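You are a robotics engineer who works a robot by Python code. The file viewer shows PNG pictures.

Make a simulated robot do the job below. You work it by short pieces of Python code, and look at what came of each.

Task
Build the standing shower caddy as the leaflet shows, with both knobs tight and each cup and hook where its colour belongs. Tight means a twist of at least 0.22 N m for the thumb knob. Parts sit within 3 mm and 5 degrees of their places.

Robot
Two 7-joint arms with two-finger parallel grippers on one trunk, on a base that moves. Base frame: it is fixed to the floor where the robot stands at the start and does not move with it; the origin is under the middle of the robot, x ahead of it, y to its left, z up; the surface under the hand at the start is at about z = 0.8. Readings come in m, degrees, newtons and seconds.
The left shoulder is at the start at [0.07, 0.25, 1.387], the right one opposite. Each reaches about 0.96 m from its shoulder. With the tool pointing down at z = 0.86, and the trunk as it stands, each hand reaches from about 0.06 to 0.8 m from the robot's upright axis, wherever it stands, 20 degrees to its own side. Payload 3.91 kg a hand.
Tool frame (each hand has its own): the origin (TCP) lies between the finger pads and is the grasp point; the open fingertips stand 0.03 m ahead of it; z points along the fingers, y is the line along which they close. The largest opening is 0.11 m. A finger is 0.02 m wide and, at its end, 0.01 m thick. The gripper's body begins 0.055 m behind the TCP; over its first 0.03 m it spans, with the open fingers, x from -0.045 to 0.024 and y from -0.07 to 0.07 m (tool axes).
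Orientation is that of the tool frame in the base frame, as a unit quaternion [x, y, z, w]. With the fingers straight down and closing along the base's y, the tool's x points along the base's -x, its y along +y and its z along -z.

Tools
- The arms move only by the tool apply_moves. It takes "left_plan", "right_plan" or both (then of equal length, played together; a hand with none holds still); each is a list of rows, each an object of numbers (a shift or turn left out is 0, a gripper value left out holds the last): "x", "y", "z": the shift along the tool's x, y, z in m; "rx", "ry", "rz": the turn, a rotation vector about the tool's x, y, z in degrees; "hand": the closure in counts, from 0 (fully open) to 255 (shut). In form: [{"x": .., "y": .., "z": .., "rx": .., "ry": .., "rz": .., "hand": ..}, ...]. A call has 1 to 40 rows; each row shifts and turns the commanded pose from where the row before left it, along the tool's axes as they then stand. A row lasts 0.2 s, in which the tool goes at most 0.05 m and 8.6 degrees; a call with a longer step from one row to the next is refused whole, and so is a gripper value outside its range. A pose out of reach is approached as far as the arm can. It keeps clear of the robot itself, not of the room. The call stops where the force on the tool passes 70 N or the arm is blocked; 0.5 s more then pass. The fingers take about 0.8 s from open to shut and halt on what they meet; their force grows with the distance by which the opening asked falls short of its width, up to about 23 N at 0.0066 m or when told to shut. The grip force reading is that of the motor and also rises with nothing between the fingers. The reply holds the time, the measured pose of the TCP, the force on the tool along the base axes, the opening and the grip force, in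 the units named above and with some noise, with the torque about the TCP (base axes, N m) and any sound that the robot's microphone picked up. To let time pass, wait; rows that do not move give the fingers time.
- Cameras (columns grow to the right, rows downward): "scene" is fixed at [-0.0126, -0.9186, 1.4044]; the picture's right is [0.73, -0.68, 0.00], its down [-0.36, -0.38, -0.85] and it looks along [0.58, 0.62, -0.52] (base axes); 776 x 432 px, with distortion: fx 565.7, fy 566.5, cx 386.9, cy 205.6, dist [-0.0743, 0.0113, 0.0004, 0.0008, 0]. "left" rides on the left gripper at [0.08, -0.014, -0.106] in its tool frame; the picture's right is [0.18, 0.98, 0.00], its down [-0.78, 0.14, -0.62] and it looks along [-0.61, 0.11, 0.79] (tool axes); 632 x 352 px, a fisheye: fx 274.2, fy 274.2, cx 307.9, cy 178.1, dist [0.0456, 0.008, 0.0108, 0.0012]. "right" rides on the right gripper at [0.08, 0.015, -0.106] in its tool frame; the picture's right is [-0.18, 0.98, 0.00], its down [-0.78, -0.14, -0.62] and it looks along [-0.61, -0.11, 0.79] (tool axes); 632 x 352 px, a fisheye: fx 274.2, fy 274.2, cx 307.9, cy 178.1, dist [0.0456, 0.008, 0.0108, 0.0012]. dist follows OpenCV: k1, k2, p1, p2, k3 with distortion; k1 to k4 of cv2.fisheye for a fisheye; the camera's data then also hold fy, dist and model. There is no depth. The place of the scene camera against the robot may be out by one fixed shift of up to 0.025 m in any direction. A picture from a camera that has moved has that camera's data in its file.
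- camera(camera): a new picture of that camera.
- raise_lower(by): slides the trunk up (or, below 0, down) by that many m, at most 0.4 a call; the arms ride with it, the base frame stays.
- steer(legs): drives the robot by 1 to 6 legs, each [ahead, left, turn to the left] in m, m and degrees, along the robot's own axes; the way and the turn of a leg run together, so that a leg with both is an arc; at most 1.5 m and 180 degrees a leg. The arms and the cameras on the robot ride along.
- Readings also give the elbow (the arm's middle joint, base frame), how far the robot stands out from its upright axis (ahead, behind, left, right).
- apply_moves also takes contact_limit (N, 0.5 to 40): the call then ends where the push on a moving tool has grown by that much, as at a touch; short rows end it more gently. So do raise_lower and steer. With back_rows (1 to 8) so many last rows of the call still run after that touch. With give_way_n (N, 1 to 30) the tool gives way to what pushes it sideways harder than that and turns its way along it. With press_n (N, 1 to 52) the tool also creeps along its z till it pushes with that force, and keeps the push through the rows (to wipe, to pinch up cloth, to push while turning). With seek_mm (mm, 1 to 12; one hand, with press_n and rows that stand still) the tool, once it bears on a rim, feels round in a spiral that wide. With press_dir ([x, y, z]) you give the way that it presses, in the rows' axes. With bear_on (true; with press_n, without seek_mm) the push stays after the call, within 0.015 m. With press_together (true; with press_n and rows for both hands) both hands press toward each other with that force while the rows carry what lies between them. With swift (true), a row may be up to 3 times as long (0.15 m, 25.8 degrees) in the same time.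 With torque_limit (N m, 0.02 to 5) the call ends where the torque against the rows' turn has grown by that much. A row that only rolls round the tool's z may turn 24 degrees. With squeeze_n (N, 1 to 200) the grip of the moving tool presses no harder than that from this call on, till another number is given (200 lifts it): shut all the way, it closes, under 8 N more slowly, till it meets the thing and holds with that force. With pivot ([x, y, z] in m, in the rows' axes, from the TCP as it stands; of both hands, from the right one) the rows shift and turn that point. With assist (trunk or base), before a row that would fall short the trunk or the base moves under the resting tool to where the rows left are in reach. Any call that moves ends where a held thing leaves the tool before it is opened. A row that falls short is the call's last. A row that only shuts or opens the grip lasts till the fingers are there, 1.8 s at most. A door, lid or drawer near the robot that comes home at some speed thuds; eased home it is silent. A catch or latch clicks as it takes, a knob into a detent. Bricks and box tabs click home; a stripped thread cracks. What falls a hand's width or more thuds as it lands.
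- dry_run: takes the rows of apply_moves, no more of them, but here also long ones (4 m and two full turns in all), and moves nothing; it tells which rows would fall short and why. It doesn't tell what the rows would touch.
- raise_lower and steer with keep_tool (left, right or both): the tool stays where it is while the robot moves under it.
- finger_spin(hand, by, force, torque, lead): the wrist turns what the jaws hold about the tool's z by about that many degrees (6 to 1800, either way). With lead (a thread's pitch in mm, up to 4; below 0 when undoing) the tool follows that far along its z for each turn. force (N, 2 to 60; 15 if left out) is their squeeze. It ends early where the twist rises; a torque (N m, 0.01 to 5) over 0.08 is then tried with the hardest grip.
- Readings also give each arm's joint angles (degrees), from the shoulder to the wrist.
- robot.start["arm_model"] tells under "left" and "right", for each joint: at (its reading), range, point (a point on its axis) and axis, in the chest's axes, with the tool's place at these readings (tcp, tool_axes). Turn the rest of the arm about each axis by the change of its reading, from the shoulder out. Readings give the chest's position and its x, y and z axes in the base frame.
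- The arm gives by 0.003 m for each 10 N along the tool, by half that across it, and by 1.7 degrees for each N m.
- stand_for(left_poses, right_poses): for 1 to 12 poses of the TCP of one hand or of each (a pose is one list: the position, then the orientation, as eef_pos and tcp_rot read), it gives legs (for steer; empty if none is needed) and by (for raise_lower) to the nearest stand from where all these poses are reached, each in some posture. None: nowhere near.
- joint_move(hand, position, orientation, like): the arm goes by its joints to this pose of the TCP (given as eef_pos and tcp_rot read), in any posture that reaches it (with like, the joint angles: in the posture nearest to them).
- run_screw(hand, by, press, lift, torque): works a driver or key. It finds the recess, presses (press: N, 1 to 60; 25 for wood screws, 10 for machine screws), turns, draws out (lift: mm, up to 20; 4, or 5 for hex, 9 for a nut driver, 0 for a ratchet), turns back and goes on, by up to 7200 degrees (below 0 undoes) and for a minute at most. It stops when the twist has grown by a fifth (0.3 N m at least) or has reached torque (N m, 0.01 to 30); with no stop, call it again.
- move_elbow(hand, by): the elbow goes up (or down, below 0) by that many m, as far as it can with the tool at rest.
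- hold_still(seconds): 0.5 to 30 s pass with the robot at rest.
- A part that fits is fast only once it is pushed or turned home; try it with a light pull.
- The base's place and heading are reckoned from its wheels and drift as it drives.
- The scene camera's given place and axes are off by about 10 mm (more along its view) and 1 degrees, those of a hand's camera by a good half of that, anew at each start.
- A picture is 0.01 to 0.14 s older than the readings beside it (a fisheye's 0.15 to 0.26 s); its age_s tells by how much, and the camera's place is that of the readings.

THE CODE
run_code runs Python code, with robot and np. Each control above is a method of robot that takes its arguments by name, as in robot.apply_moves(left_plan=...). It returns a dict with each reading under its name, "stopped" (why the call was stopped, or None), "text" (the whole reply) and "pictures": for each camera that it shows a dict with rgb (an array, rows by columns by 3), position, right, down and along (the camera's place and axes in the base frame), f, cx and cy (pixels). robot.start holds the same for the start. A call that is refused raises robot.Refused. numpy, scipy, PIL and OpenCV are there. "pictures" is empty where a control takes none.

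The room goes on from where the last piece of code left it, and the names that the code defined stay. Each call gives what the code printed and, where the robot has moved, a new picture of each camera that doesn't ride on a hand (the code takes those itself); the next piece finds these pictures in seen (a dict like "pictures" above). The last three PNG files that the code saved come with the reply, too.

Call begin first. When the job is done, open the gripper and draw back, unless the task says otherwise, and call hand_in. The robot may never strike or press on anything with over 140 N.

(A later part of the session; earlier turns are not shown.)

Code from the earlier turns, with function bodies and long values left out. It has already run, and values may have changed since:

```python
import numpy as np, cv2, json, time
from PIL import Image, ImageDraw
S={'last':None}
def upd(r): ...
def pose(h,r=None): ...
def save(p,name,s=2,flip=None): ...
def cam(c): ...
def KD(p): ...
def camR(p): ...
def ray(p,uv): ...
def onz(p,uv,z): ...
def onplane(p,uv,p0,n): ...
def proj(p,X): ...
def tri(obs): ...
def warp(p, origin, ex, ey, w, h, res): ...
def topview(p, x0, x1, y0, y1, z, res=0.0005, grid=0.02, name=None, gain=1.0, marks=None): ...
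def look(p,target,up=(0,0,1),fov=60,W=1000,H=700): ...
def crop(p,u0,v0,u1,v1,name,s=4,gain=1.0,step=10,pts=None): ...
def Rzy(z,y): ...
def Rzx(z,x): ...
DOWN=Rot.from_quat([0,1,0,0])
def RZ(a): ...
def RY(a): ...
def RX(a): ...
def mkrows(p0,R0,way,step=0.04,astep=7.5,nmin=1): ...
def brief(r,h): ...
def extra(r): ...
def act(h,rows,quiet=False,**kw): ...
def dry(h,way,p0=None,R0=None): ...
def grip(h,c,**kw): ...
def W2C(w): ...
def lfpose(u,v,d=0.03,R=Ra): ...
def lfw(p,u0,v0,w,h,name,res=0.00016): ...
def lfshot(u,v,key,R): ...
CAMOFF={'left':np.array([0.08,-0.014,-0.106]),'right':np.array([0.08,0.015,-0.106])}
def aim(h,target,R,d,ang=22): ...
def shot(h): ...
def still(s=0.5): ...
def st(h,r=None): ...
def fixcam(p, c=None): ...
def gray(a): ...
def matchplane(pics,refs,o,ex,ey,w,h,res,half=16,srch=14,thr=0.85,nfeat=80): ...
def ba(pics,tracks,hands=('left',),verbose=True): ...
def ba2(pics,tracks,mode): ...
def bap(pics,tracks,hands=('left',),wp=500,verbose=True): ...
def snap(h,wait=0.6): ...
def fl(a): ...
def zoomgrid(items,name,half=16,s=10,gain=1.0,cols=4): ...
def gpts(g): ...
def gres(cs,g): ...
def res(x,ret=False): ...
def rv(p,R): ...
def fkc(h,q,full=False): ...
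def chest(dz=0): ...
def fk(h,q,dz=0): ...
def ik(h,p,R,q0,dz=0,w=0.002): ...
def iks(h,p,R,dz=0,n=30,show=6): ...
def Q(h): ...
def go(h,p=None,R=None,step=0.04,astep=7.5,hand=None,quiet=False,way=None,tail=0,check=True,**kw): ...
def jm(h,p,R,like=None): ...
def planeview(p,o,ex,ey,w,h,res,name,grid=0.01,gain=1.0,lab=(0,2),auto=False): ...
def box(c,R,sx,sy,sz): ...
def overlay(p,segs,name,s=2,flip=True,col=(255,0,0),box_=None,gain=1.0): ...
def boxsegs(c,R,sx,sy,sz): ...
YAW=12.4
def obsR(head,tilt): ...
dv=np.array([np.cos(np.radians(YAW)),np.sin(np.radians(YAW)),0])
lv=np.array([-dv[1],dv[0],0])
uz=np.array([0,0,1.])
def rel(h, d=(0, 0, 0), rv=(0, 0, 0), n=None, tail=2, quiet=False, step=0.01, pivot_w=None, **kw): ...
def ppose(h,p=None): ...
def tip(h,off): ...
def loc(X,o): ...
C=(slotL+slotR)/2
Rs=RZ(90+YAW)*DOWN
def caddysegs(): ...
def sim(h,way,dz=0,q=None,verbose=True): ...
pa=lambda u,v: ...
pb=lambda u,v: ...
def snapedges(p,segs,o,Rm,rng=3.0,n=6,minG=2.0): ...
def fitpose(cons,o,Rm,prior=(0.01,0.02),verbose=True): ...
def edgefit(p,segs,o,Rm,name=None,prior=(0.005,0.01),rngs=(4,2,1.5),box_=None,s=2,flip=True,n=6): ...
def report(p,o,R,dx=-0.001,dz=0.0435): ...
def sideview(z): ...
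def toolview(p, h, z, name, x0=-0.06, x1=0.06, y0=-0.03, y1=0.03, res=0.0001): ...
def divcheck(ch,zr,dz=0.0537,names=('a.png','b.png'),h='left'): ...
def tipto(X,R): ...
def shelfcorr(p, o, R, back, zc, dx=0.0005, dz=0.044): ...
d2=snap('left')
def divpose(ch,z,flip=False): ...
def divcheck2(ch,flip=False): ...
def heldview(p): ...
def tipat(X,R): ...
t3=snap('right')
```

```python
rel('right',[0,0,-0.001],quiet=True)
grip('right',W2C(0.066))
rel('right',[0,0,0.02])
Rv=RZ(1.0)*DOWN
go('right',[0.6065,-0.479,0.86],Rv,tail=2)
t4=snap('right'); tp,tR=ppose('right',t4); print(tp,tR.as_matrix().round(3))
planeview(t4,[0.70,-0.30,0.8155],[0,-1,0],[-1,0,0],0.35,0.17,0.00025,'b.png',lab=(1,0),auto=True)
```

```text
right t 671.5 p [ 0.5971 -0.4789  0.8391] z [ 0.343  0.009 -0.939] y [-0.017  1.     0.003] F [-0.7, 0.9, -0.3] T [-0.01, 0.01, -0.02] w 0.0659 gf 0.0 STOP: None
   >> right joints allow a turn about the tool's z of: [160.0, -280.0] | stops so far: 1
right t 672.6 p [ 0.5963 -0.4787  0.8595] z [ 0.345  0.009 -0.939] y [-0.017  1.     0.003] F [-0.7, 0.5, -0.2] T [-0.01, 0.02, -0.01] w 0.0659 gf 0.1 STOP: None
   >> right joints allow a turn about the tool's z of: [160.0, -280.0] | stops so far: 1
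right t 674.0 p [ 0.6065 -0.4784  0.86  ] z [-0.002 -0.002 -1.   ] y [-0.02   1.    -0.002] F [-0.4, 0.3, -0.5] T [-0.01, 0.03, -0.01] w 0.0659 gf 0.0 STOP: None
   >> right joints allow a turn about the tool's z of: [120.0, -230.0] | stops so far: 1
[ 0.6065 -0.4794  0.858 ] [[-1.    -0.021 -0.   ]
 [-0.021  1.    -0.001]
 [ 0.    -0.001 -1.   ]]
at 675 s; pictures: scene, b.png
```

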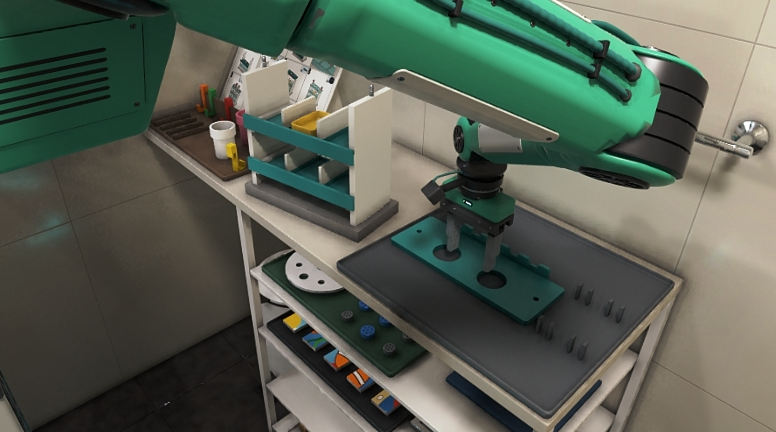

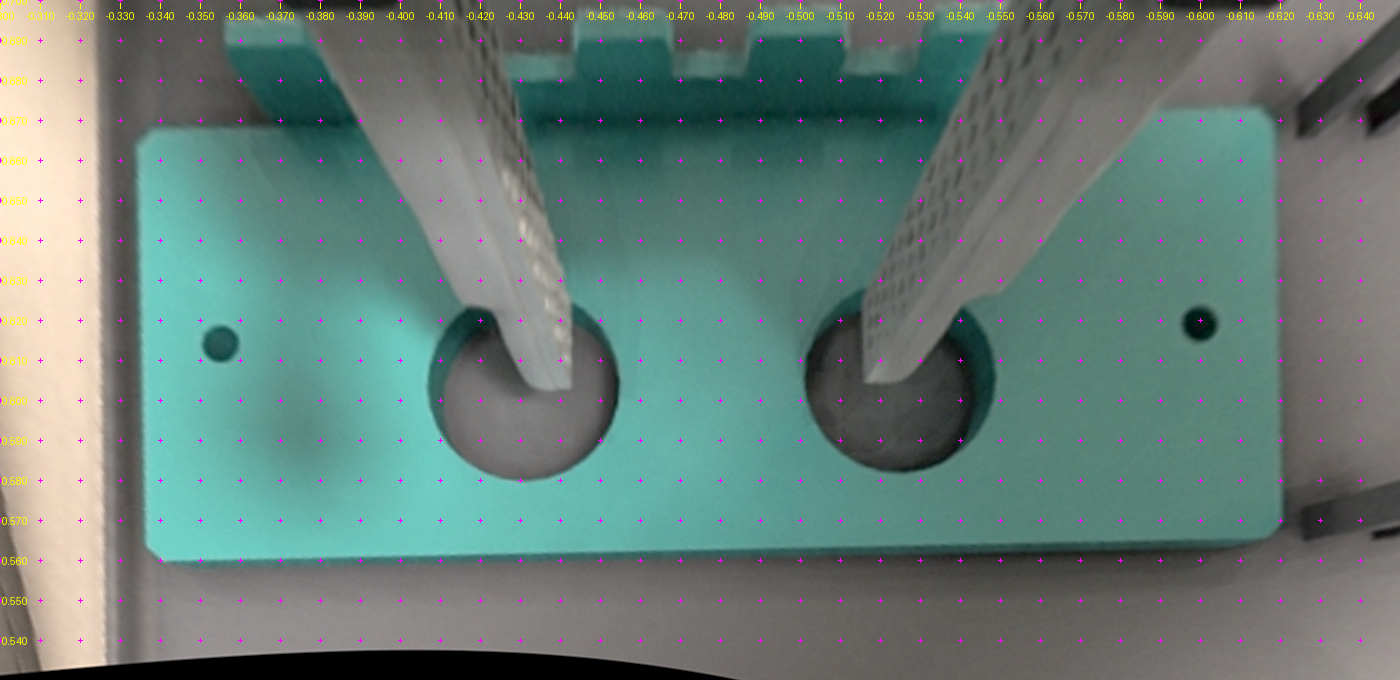

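```python
rel('right',[-0.0003,0.001,-0.03],contact_limit=3,step=0.003)
print(tip('right',[0,0,0.03]))
rel('right',[0,0,0.0005],quiet=True)
grip('right',255)
g0=snap('right')
rel('right',[0,0,0.04],step=0.005,tail=4); print(S['last']['right_mean force'])
g1=snap('right'); save(g1,'a.png',2,flip=True)
def plateview(p,z=0.0215,name=None):
    tp,tR=ppose('right',p)
    return np.array(planeview(p,tp+tR.apply([-0.10,0.16,z]),tR.apply([0,-1,0]),tR.apply([1,0,0]),0.32,0.16,0.00022,name,lab=None,auto=True))
Image.fromarray(np.vstack([plateview(g0),plateview(g1)])).save('b.png')
```

```text
right t 677.2 p [ 0.6071 -0.477   0.8363] z [-0.002 -0.002 -1.   ] y [-0.02   1.    -0.002] F [0.0, 0.1, -1.2] T [-0.02, 0.0, 0.01] w 0.0659 gf 0.1 STOP: stopped in row 11 (right hand): the force on the tool changed by as much as was asked; the commanded pose now lies on the row's line, as far along as the tool got
   >> right joints allow a turn about the tool's z of: [120.0, -230.0] | stops so far: 1 | stopped in row 11 (right hand): the force on the tool changed by as much as was asked; the commanded pose now lies on the row's line, as far along as the tool got
[ 0.6071 -0.4787  0.8048]
right t 678.9 p [ 0.6071 -0.4779  0.8372] z [-0.002 -0.006 -1.   ] y [-0.02   1.    -0.006] F [-1.9, -0.3, 0.1] T [0.32, -0.06, 0.21] w 0.0462 gf 22.9 STOP: None
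   >> right joints allow a turn about the tool's z of: [120.0, -230.0] | stops so far: 1
right t 682.2 p [ 0.6072 -0.4763  0.8775] z [-0.002 -0.002 -1.   ] y [-0.018  1.    -0.002] F [0.0, -0.1, -2.9] T [0.03, 0.07, -0.01] w 0.0462 gf 23.1 STOP: None
   >> right joints allow a turn about the tool's z of: [120.0, -230.0] | stops so far: 1
[-0.13, -0.23, -2.66]
at 683 s; pictures: scene, a.png, b.png
```

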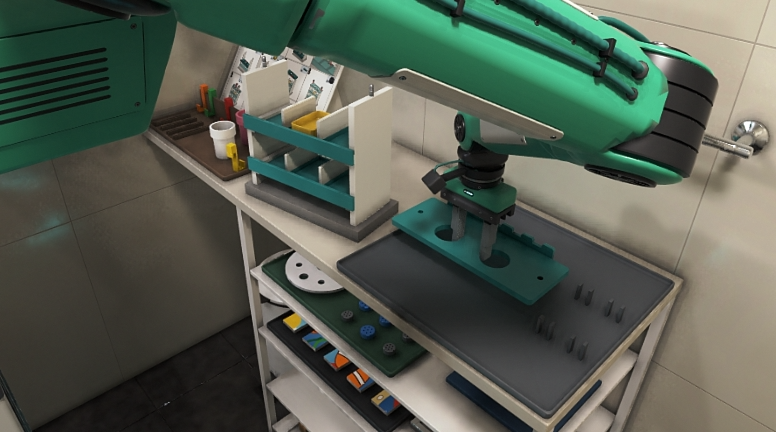

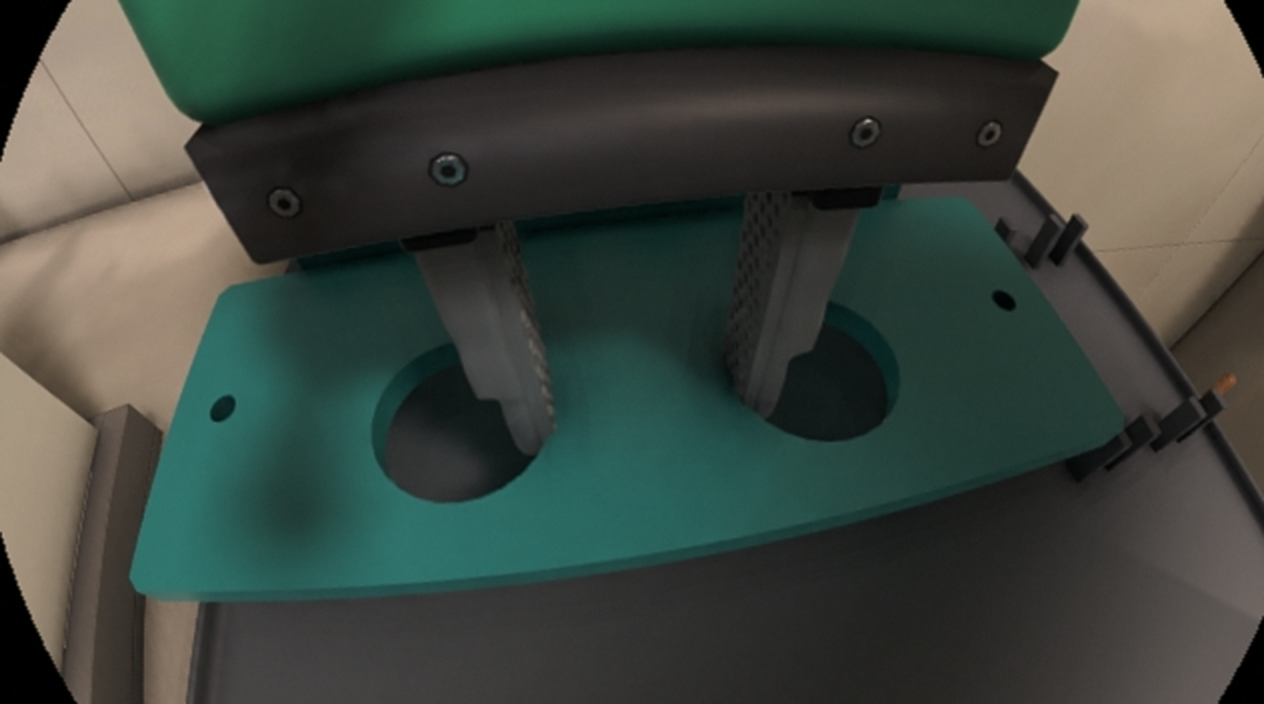

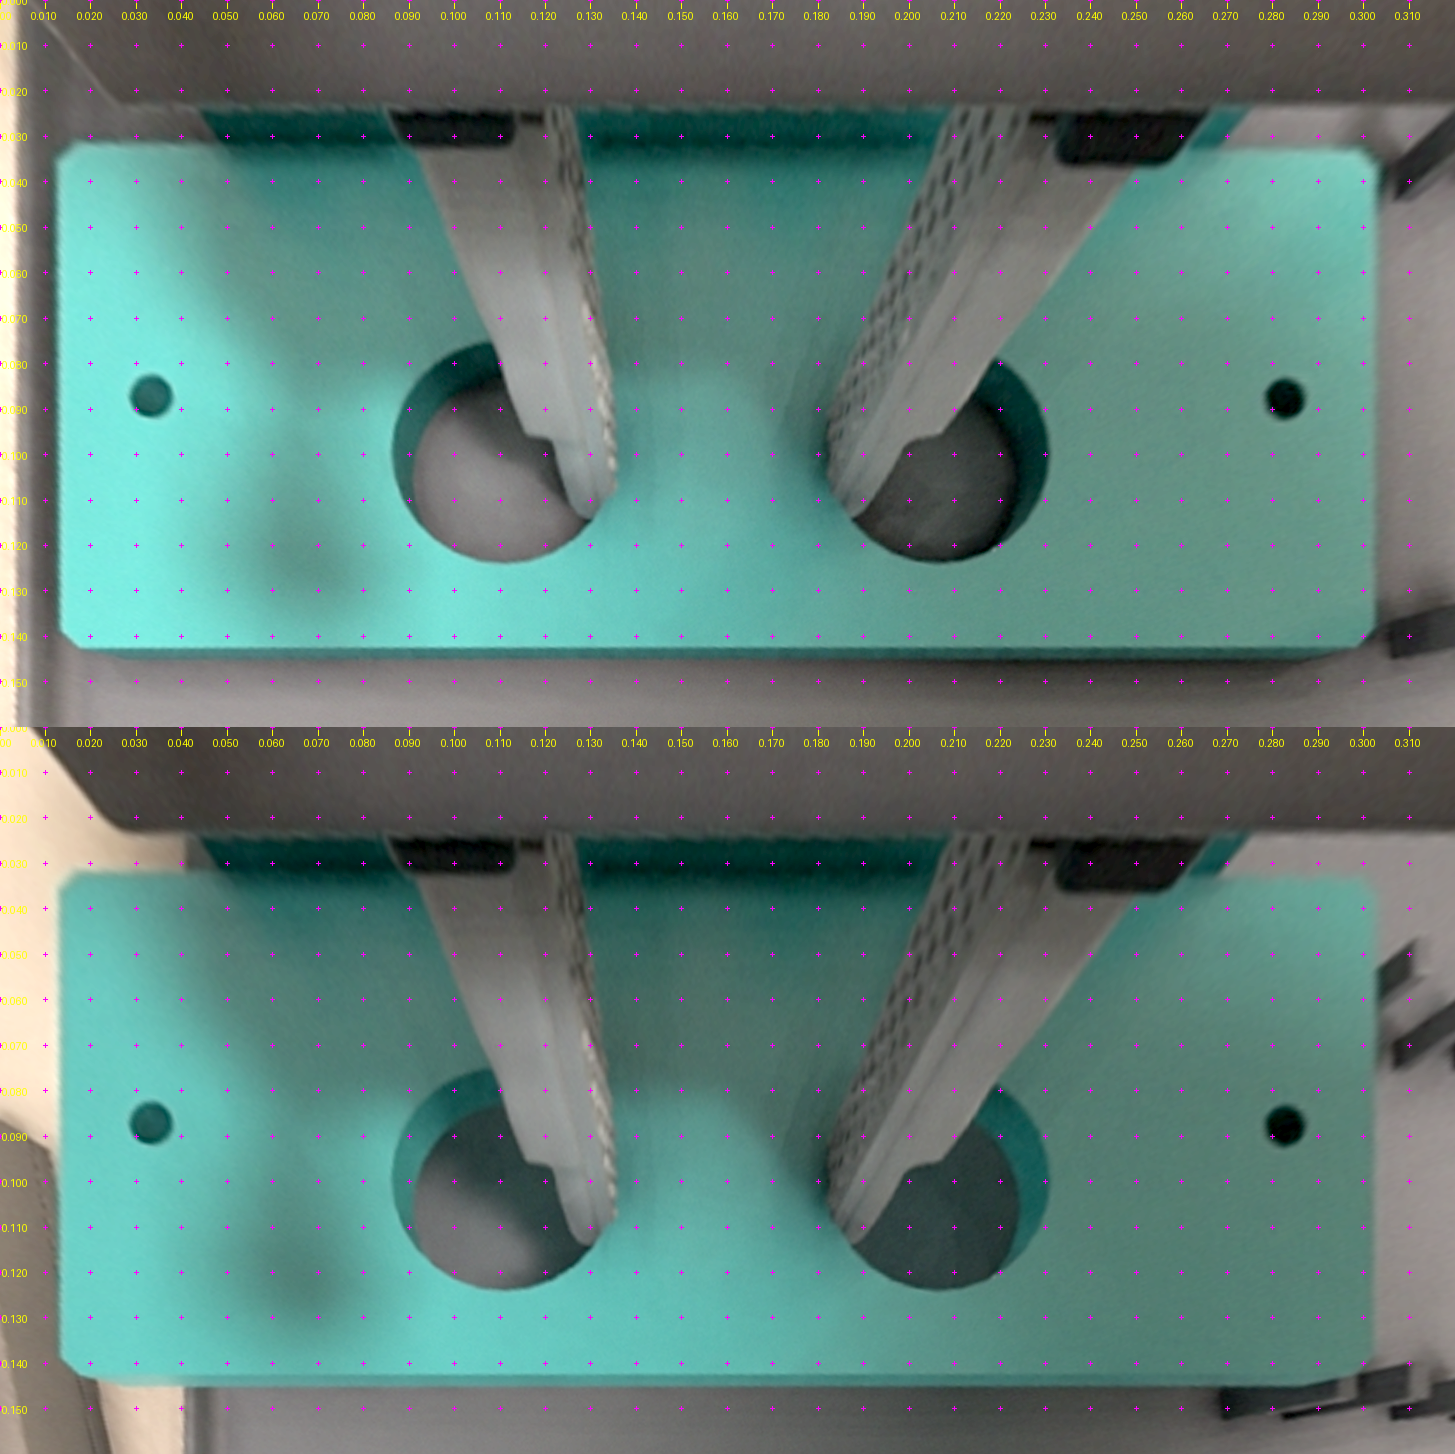

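```python
Rp=RZ(180+YAW-0.14)*DOWN
Pt=np.array([0.59,-0.49,0.90])
wv=[(Pt,RZ(5)*DOWN),(Pt,RZ(95)*DOWN),(Pt,Rp)]
sim('right',wv+[(np.array([0.59,-0.49,1.135]),Rp),(np.r_[C[:2],1.135],Rp),(np.r_[C[:2],1.085],Rp)])
go('right',way=wv,step=0.01,astep=5); st('right')
g2=snap('right'); save(g2,'a.png',2,flip=True); print(S['last']['right_mean force'])
Image.fromarray(np.vstack([plateview(g1),plateview(g2)])).save('b.png')
```

```text
q [  66.   29. -100.   85.   69.  -67.   57.] err 0.0 elbow [ 0.414 -0.78   1.239]
  q [  72.   28. -109.   85.   74.  -62.  -31.] err 0.0 elbow [ 0.431 -0.773  1.269]
  q [  76.   26. -117.   85.   79.  -57. -127.] err 0.0 elbow [ 0.444 -0.762  1.295]
  q [  97.   34. -109.  102.   93.  -74. -126.] err 0.0 elbow [ 0.429 -0.809  1.424]
  q [  92.  -13. -103.   68.   97.  -78. -112.] err 0.0 elbow [ 0.474 -0.49   1.398]
  q [  88.  -14. -106.   66.   95.  -75. -112.] err 0.0 elbow [ 0.472 -0.485  1.369]
  max elbow y -0.485
right t 692.1 p [ 0.5904 -0.4909  0.8976] z [ 0.002 -0.002 -1.   ] y [ 0.217 -0.976  0.002] F [0.1, -0.2, -2.7] T [0.05, -0.03, -0.02] w 0.0462 gf 23.0 STOP: None
   >> right joints allow a turn about the tool's z of: [310.0, -40.0] | stops so far: 1
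  elbow [0.4447, -0.7635, 1.2973] out [0.676, 0.29, 0.717, 0.496] q [76.9, 26.4, -117.6, 86.3, 78.0, -56.3, -125.9]
[0.36, -0.18, -2.72]
at 693 s; pictures: scene, a.png, b.png
```

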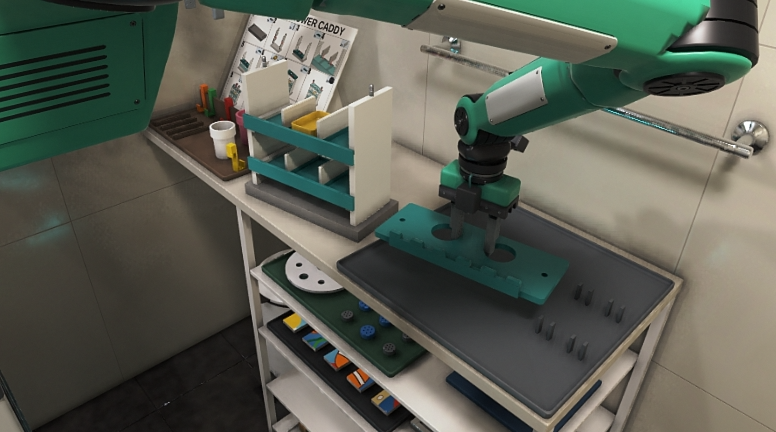

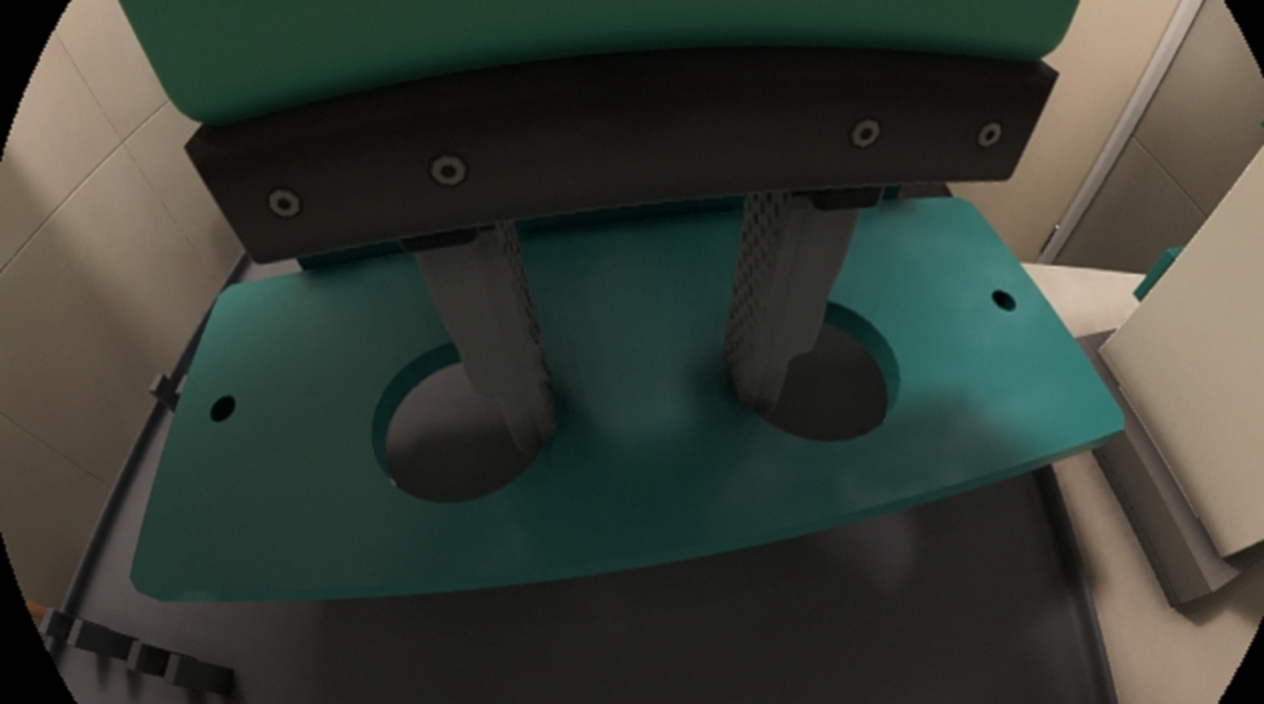

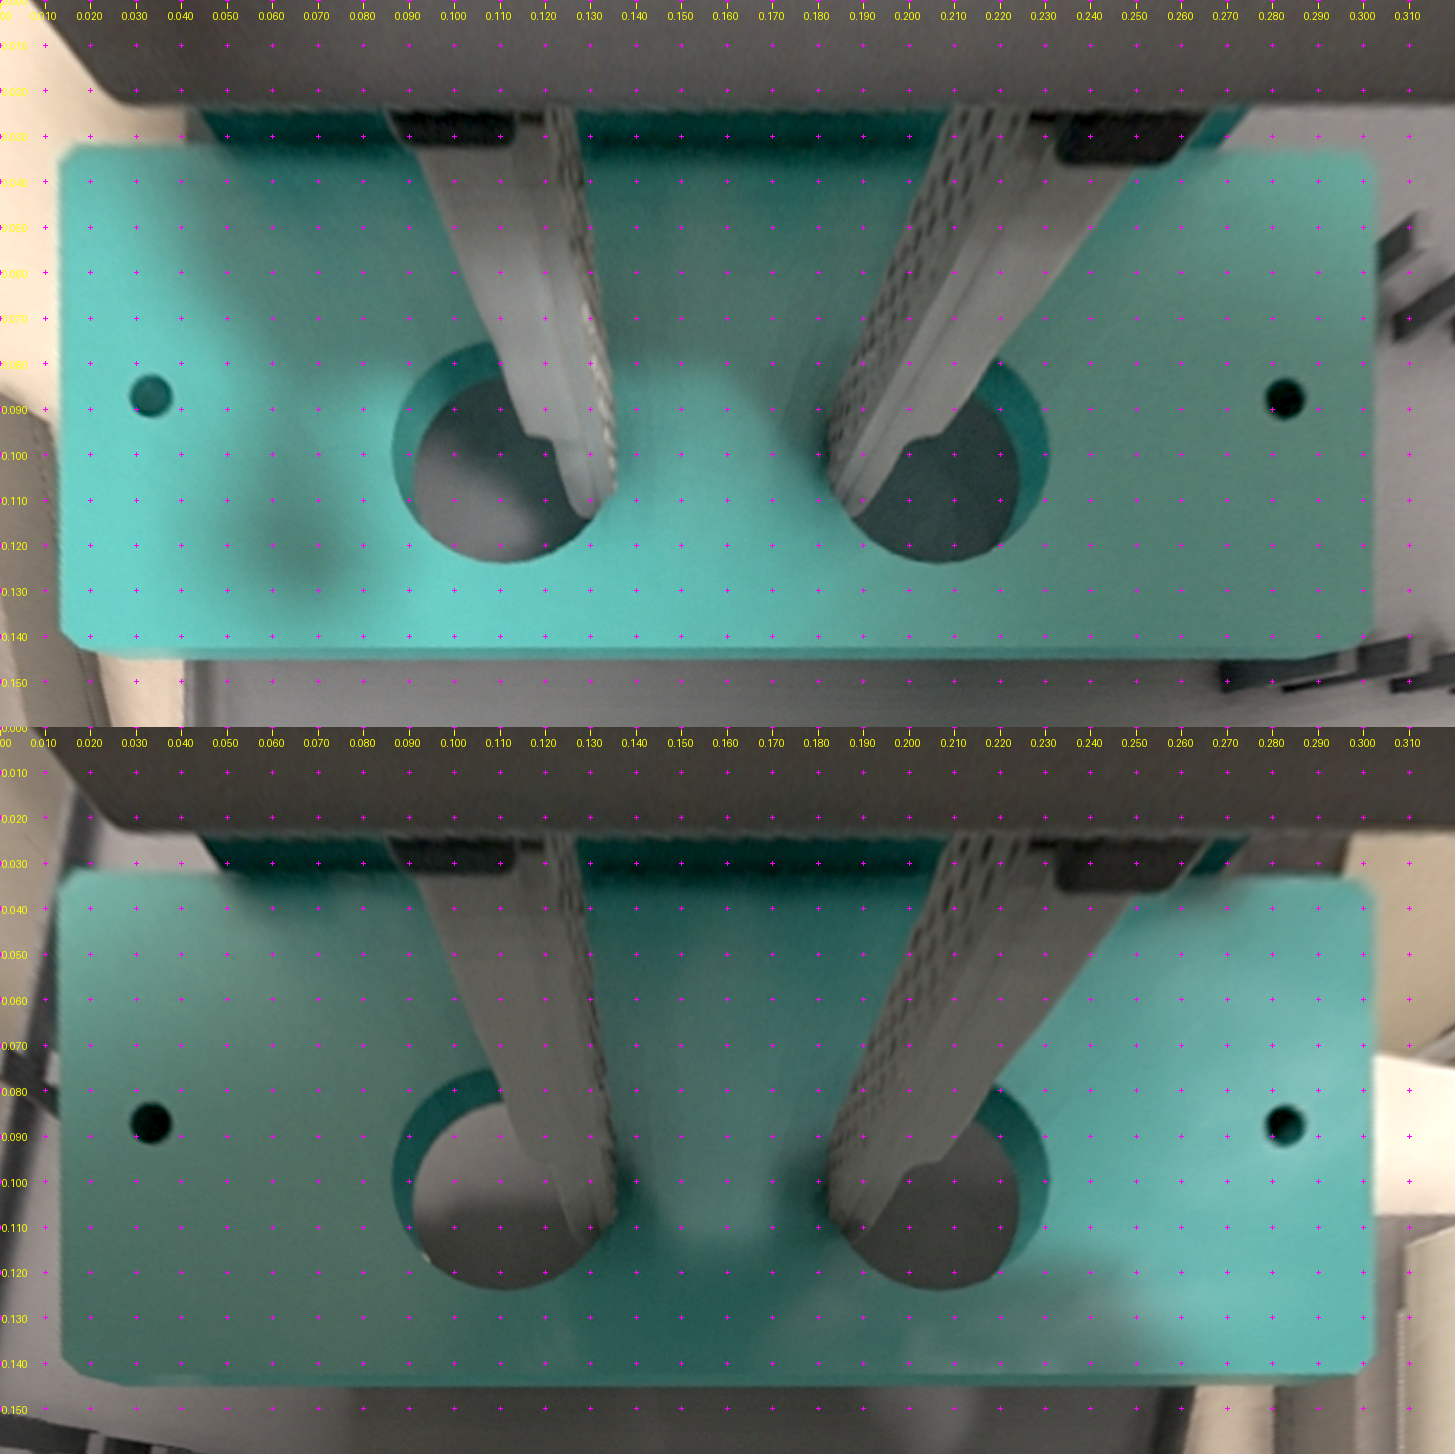

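```python
HA=np.array([-0.013,0.1267,0.0215]); HB=np.array([-0.0124,-0.1227,0.0215]); HM=(HA+HB)/2
def platepose(zb,ddv=0,dlv=0):
    # zb: plate bottom height above C
    return C+dv*ddv+lv*dlv+uz*(zb+0.01)-Rp.apply(HM),Rp
go('right',way=[(np.array([0.56,-0.47,1.14]),Rp),platepose(0.285,-0.068)],step=0.02); st('right')
go('right',*platepose(0.258,-0.068),contact_limit=3,tail=2)
g3=snap('right'); save(g3,'a.png',2,flip=True); tp,tR=ppose('right',g3)
print('holes',loc(tp+tR.apply(HA),C),loc(tp+tR.apply(HB),C))
ims=[np.array(planeview(g3,C+uz*0.2295-dv*0.02+lv*(s*0.1243-0.03),lv,dv,0.06,0.06,0.0001,None,lab=None,auto=True)) for s in(-1,1)]
Image.fromarray(np.hstack(ims)).save('b.png')
Image.fromarray(np.vstack([plateview(g1),plateview(g3)])).save('c.png')
```

```text
right t 699.3 p [ 0.4997 -0.147   1.1428] z [-0.     0.004 -1.   ] y [ 0.211 -0.978 -0.004] F [0.0, 1.0, -2.7] T [0.05, -0.08, -0.02] w 0.0462 gf 22.8 STOP: None
   >> right joints allow a turn about the tool's z of: [280.0, -70.0] | stops so far: 1
  elbow [0.4774, -0.51, 1.4143] out [0.585, 0.29, 0.719, 0.316] q [94.3, -10.4, -102.8, 81.6, 96.2, -76.8, -101.6]
right t 701.0 p [ 0.4995 -0.1446  1.1127] z [-0.     0.002 -1.   ] y [ 0.211 -0.978 -0.002] F [0.1, 0.6, -2.8] T [-0.01, 0.0, -0.02] w 0.0462 gf 23.0 STOP: None
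   >> right joints allow a turn about the tool's z of: [280.0, -70.0] | stops so far: 1
holes [ -69.5078 -123.2575  267.0067] [-68.6883 126.1395 268.088 ]
at 702 s; pictures: scene, a.png, b.png, c.png
```

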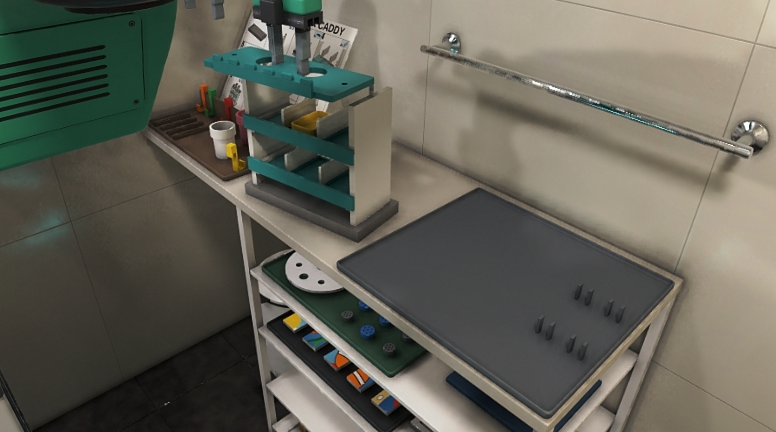

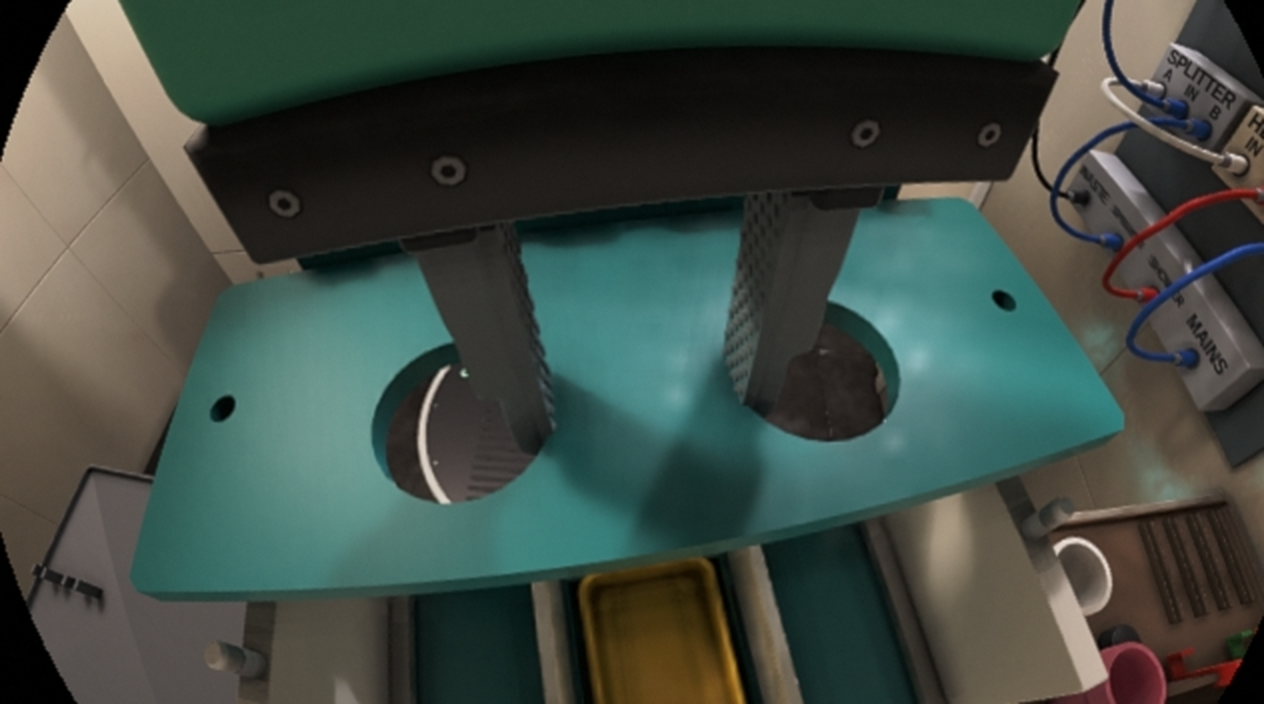

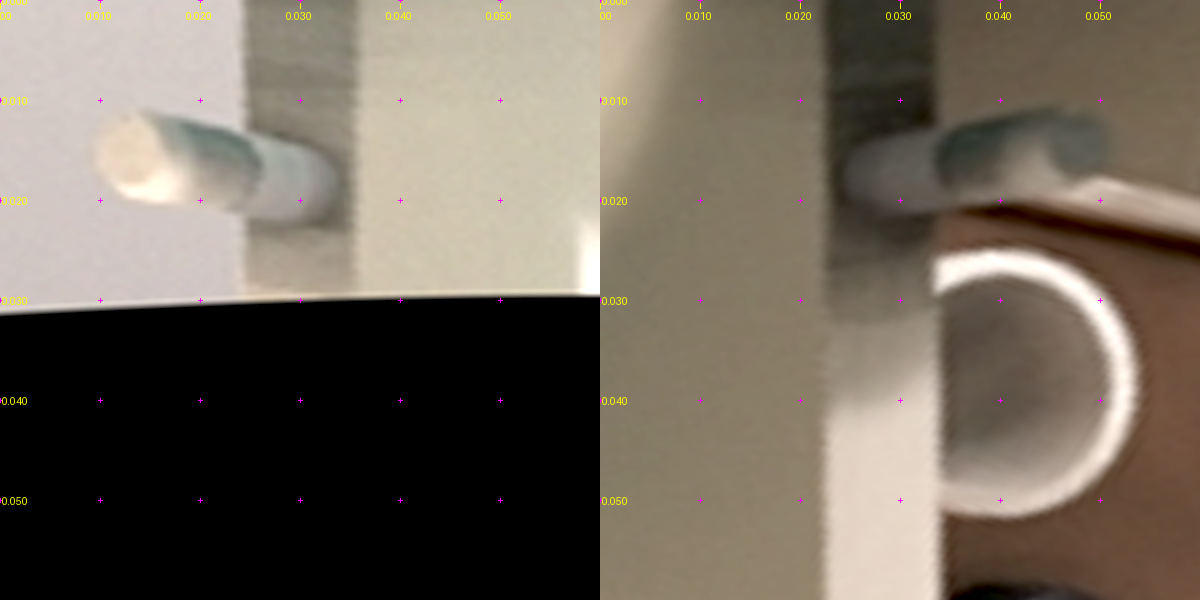

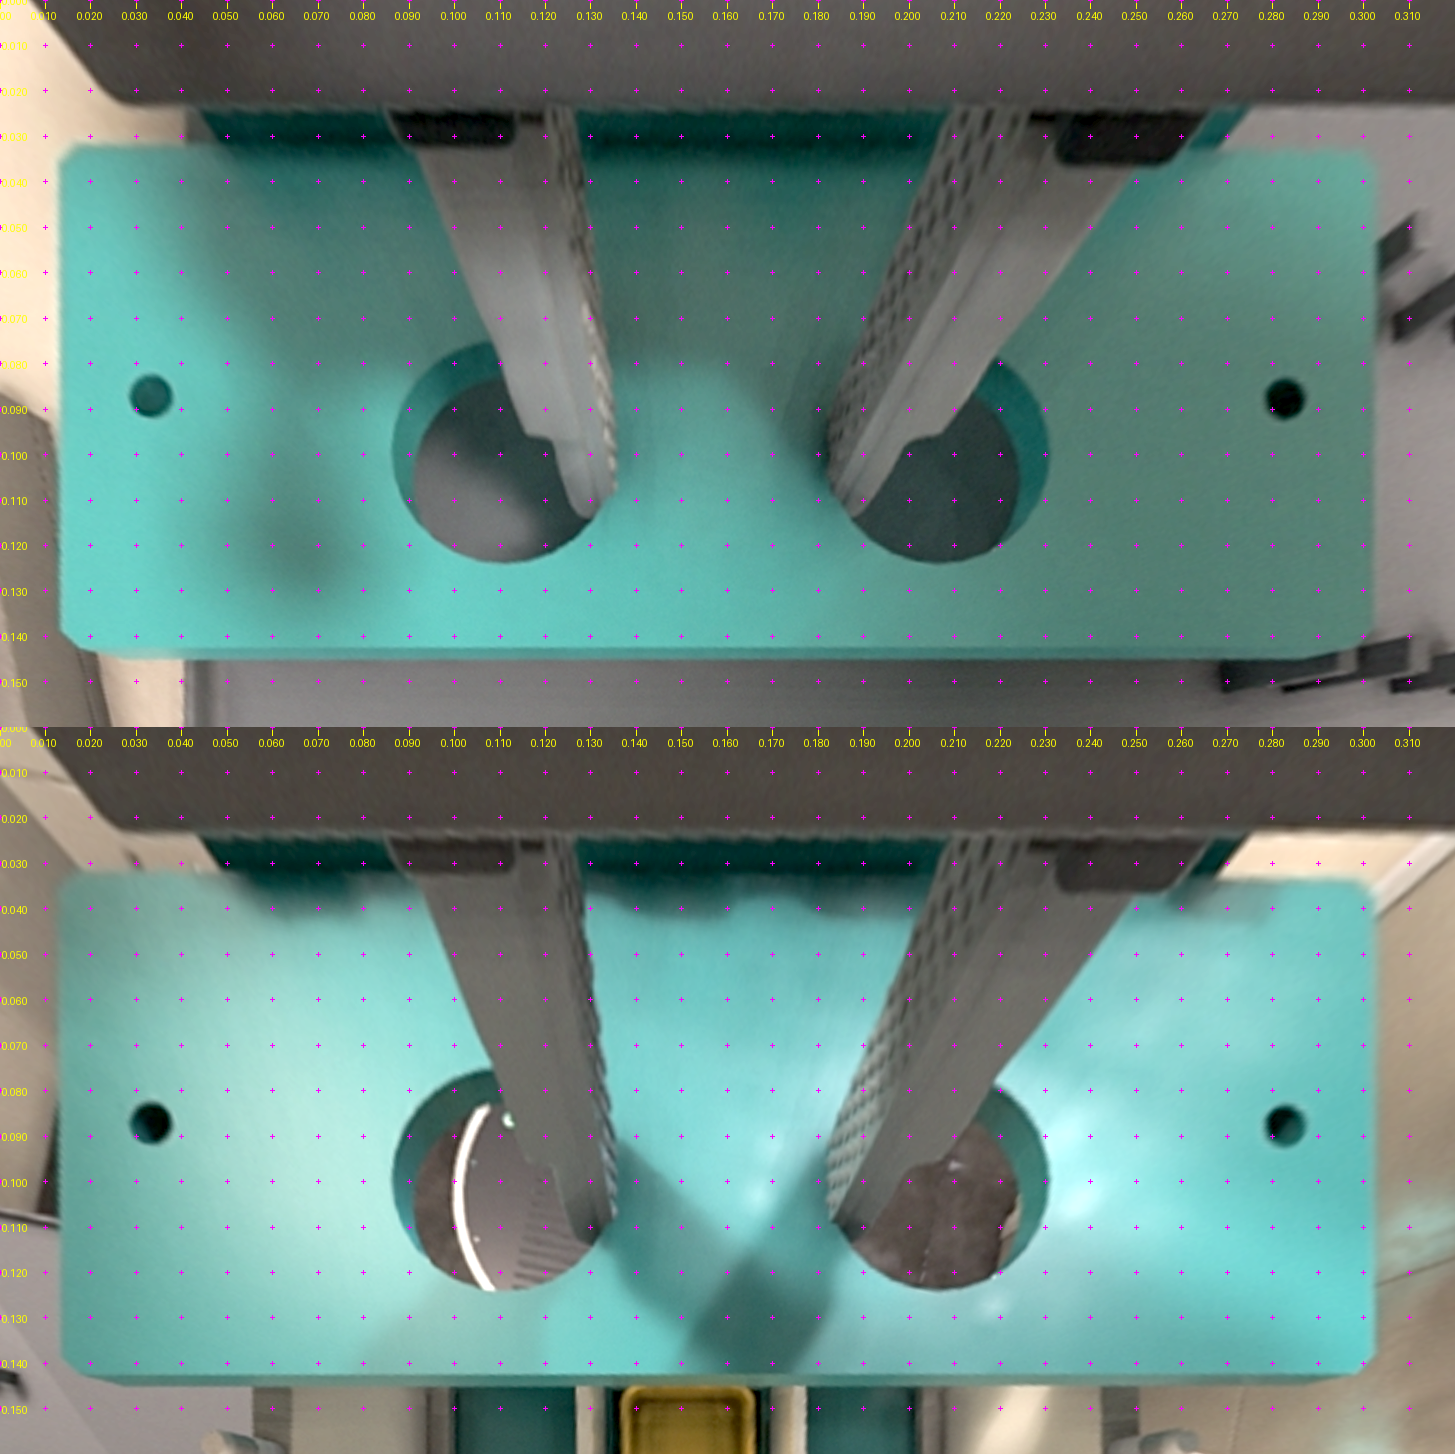

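```python
rel('right',dv*0.0667-lv*0.0022,rv=[0,0,0.3],pivot_w=tp+tR.apply(HM),step=0.01)
g4=snap('right'); tp,tR=ppose('right',g4); print('holes',loc(tp+tR.apply(HA),C),loc(tp+tR.apply(HB),C))
hl=tp+tR.apply(HB)
camo=CAMOFF['left']+camR(d2['raw']).T@np.zeros(3)
pc=cam('left'); pcf=fixcam(dict(pc,h='left')); a,b=ppose('left',pc); camo=b.inv().apply(pcf['position']-a); print(camo)
pL=hl+uz*0.11-Rs.apply(camo); print(pL)
wv=[(np.array([0.50,0.14,1.16]),RZ(50)*DOWN),(pL+lv*0.05+uz*0.03,Rs),(pL,Rs)]
sim('left',wv); st('right')
```

```text
right t 703.7 p [ 0.567  -0.1325  1.1126] z [-0.     0.002 -1.   ] y [ 0.213 -0.977 -0.002] F [0.2, -0.8, -2.2] T [-0.01, -0.04, -0.01] w 0.0462 gf 23.2 STOP: None
   >> right joints allow a turn about the tool's z of: [290.0, -50.0] | stops so far: 1
holes [  -1.1902 -126.356   266.6613] [ -0.1979 123.0401 267.8107]
[ 0.0778 -0.0184 -0.1068]
[0.4932 0.0563 1.0956]
  q [ 100.   82. -106.  110.   89.  -83.   78.] err 0.0 elbow [0.166 0.294 1.394]
  q [  96.   81. -109.  115.   86.  -79.  137.] err 0.0 elbow [0.172 0.293 1.39 ]
  q [  93.   74. -110.  116.   83.  -74.  145.] err 0.0 elbow [0.216 0.281 1.387]
  max elbow y 0.296
  elbow [0.4774, -0.4865, 1.3863] out [0.653, 0.29, 0.719, 0.318] q [90.6, -14.0, -104.5, 66.0, 96.5, -76.5, -113.3]
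at 704 s; pictures: scene
```

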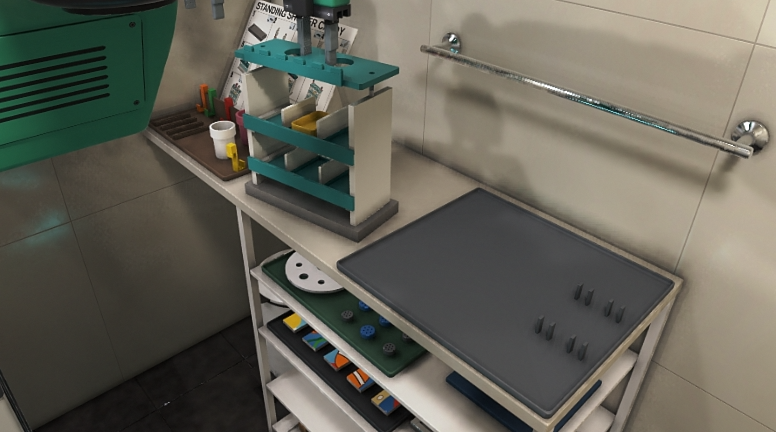

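```python
go('left',way=wv[:2]); go('left',*wv[2],contact_limit=3,tail=2); st('left')
def holelook(name='b.png',zt=None):
    o=snap('left'); save(o,'a.png',2,flip=True); print('cam',loc(o['position'],C))
    tp,tR=ppose('right'); hl=tp+tR.apply(HB); print('holes',loc(tp+tR.apply(HA),C),loc(hl,C))
    planeview(o,hl+dv*0.02+lv*0.02,-lv,-dv,0.04,0.04,0.00005,name,lab=None,auto=True,grid=0.005)
    return o
o=holelook()
```

```text
left t 707.6 p [0.4838 0.1057 1.1276] z [-0.002 -0.006 -1.   ] y [-0.976 -0.216  0.003] F [1.0, -0.4, 0.4] T [0.02, -0.03, -0.01] w 0.1103 gf 0.1 STOP: None
   >> left joints allow a turn about the tool's z of: [300.0, -30.0] | stops so far: 1
left t 710.5 p [0.494  0.0558 1.0952] z [ 0.003  0.    -1.   ] y [-0.977 -0.214 -0.003] F [-0.1, 0.0, -1.0] T [-0.02, 0.01, 0.01] w 0.1103 gf 0.1 STOP: None
   >> left joints allow a turn about the tool's z of: [310.0, -20.0] | stops so far: 1
  elbow [0.2091, 0.2796, 1.3831] out [0.653, 0.29, 0.711, 0.319] q [87.0, 75.3, -103.5, 116.7, 81.4, -75.6, 145.1]
cam [ -0.703  122.3267 377.7997]
holes [  -1.114  -126.4751  266.6613] [ -0.1217 122.921  267.8107]
at 711 s; pictures: scene, a.png, b.png
```

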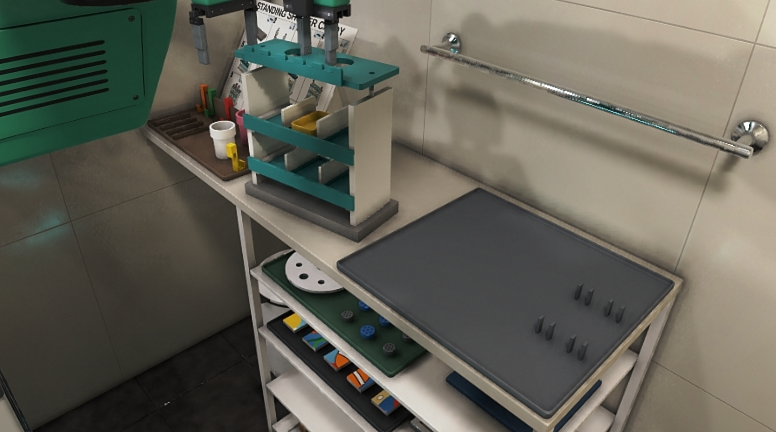

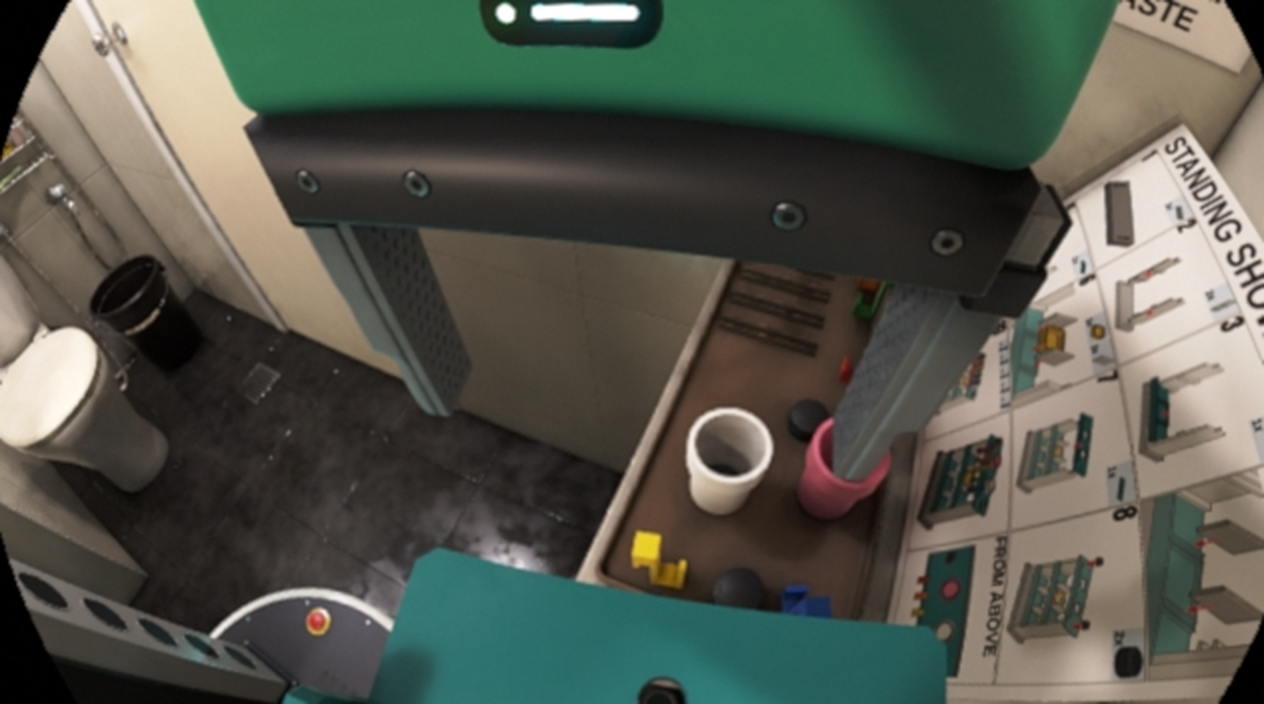

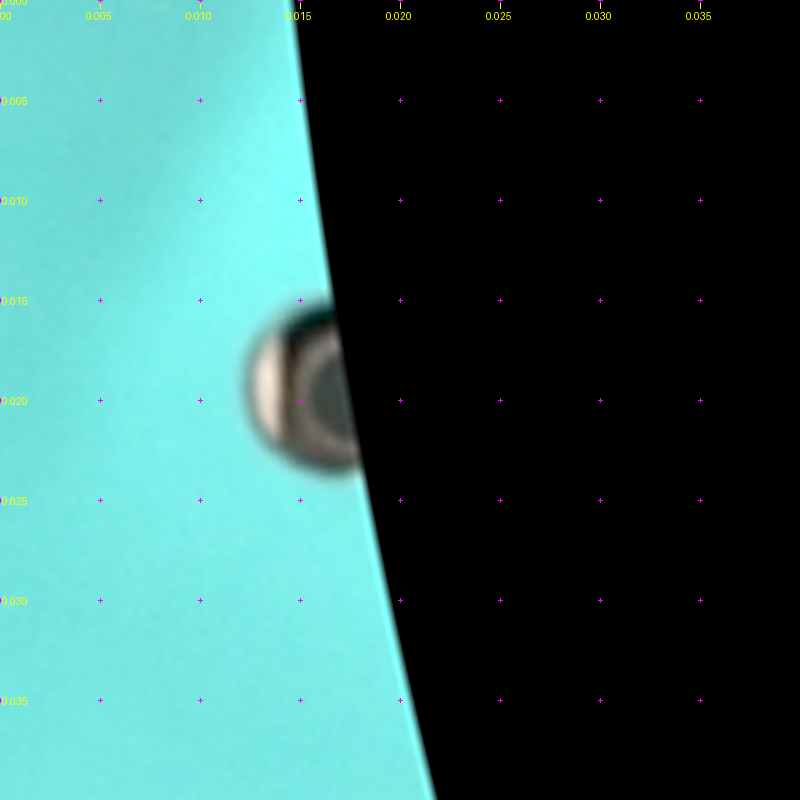

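```python
rel('left',lv*0.004+dv*0.001,rv=-dv*8,pivot_w=o['position'],contact_limit=3)
o=holelook()
```

```text
left t 712.4 p [0.4968 0.0446 1.087 ] z [ 0.032 -0.133 -0.991] y [-0.976 -0.218 -0.002] F [-0.1, 0.1, 0.2] T [-0.01, -0.02, -0.04] w 0.1103 gf 0.1 STOP: None
   >> left joints allow a turn about the tool's z of: [310.0, -30.0] | stops so far: 1
cam [  1.2074 126.0183 378.0551]
holes [  -1.1196 -126.4704  266.6613] [ -0.1148 122.9256 267.8108]
at 713 s; pictures: scene, a.png, b.png
```

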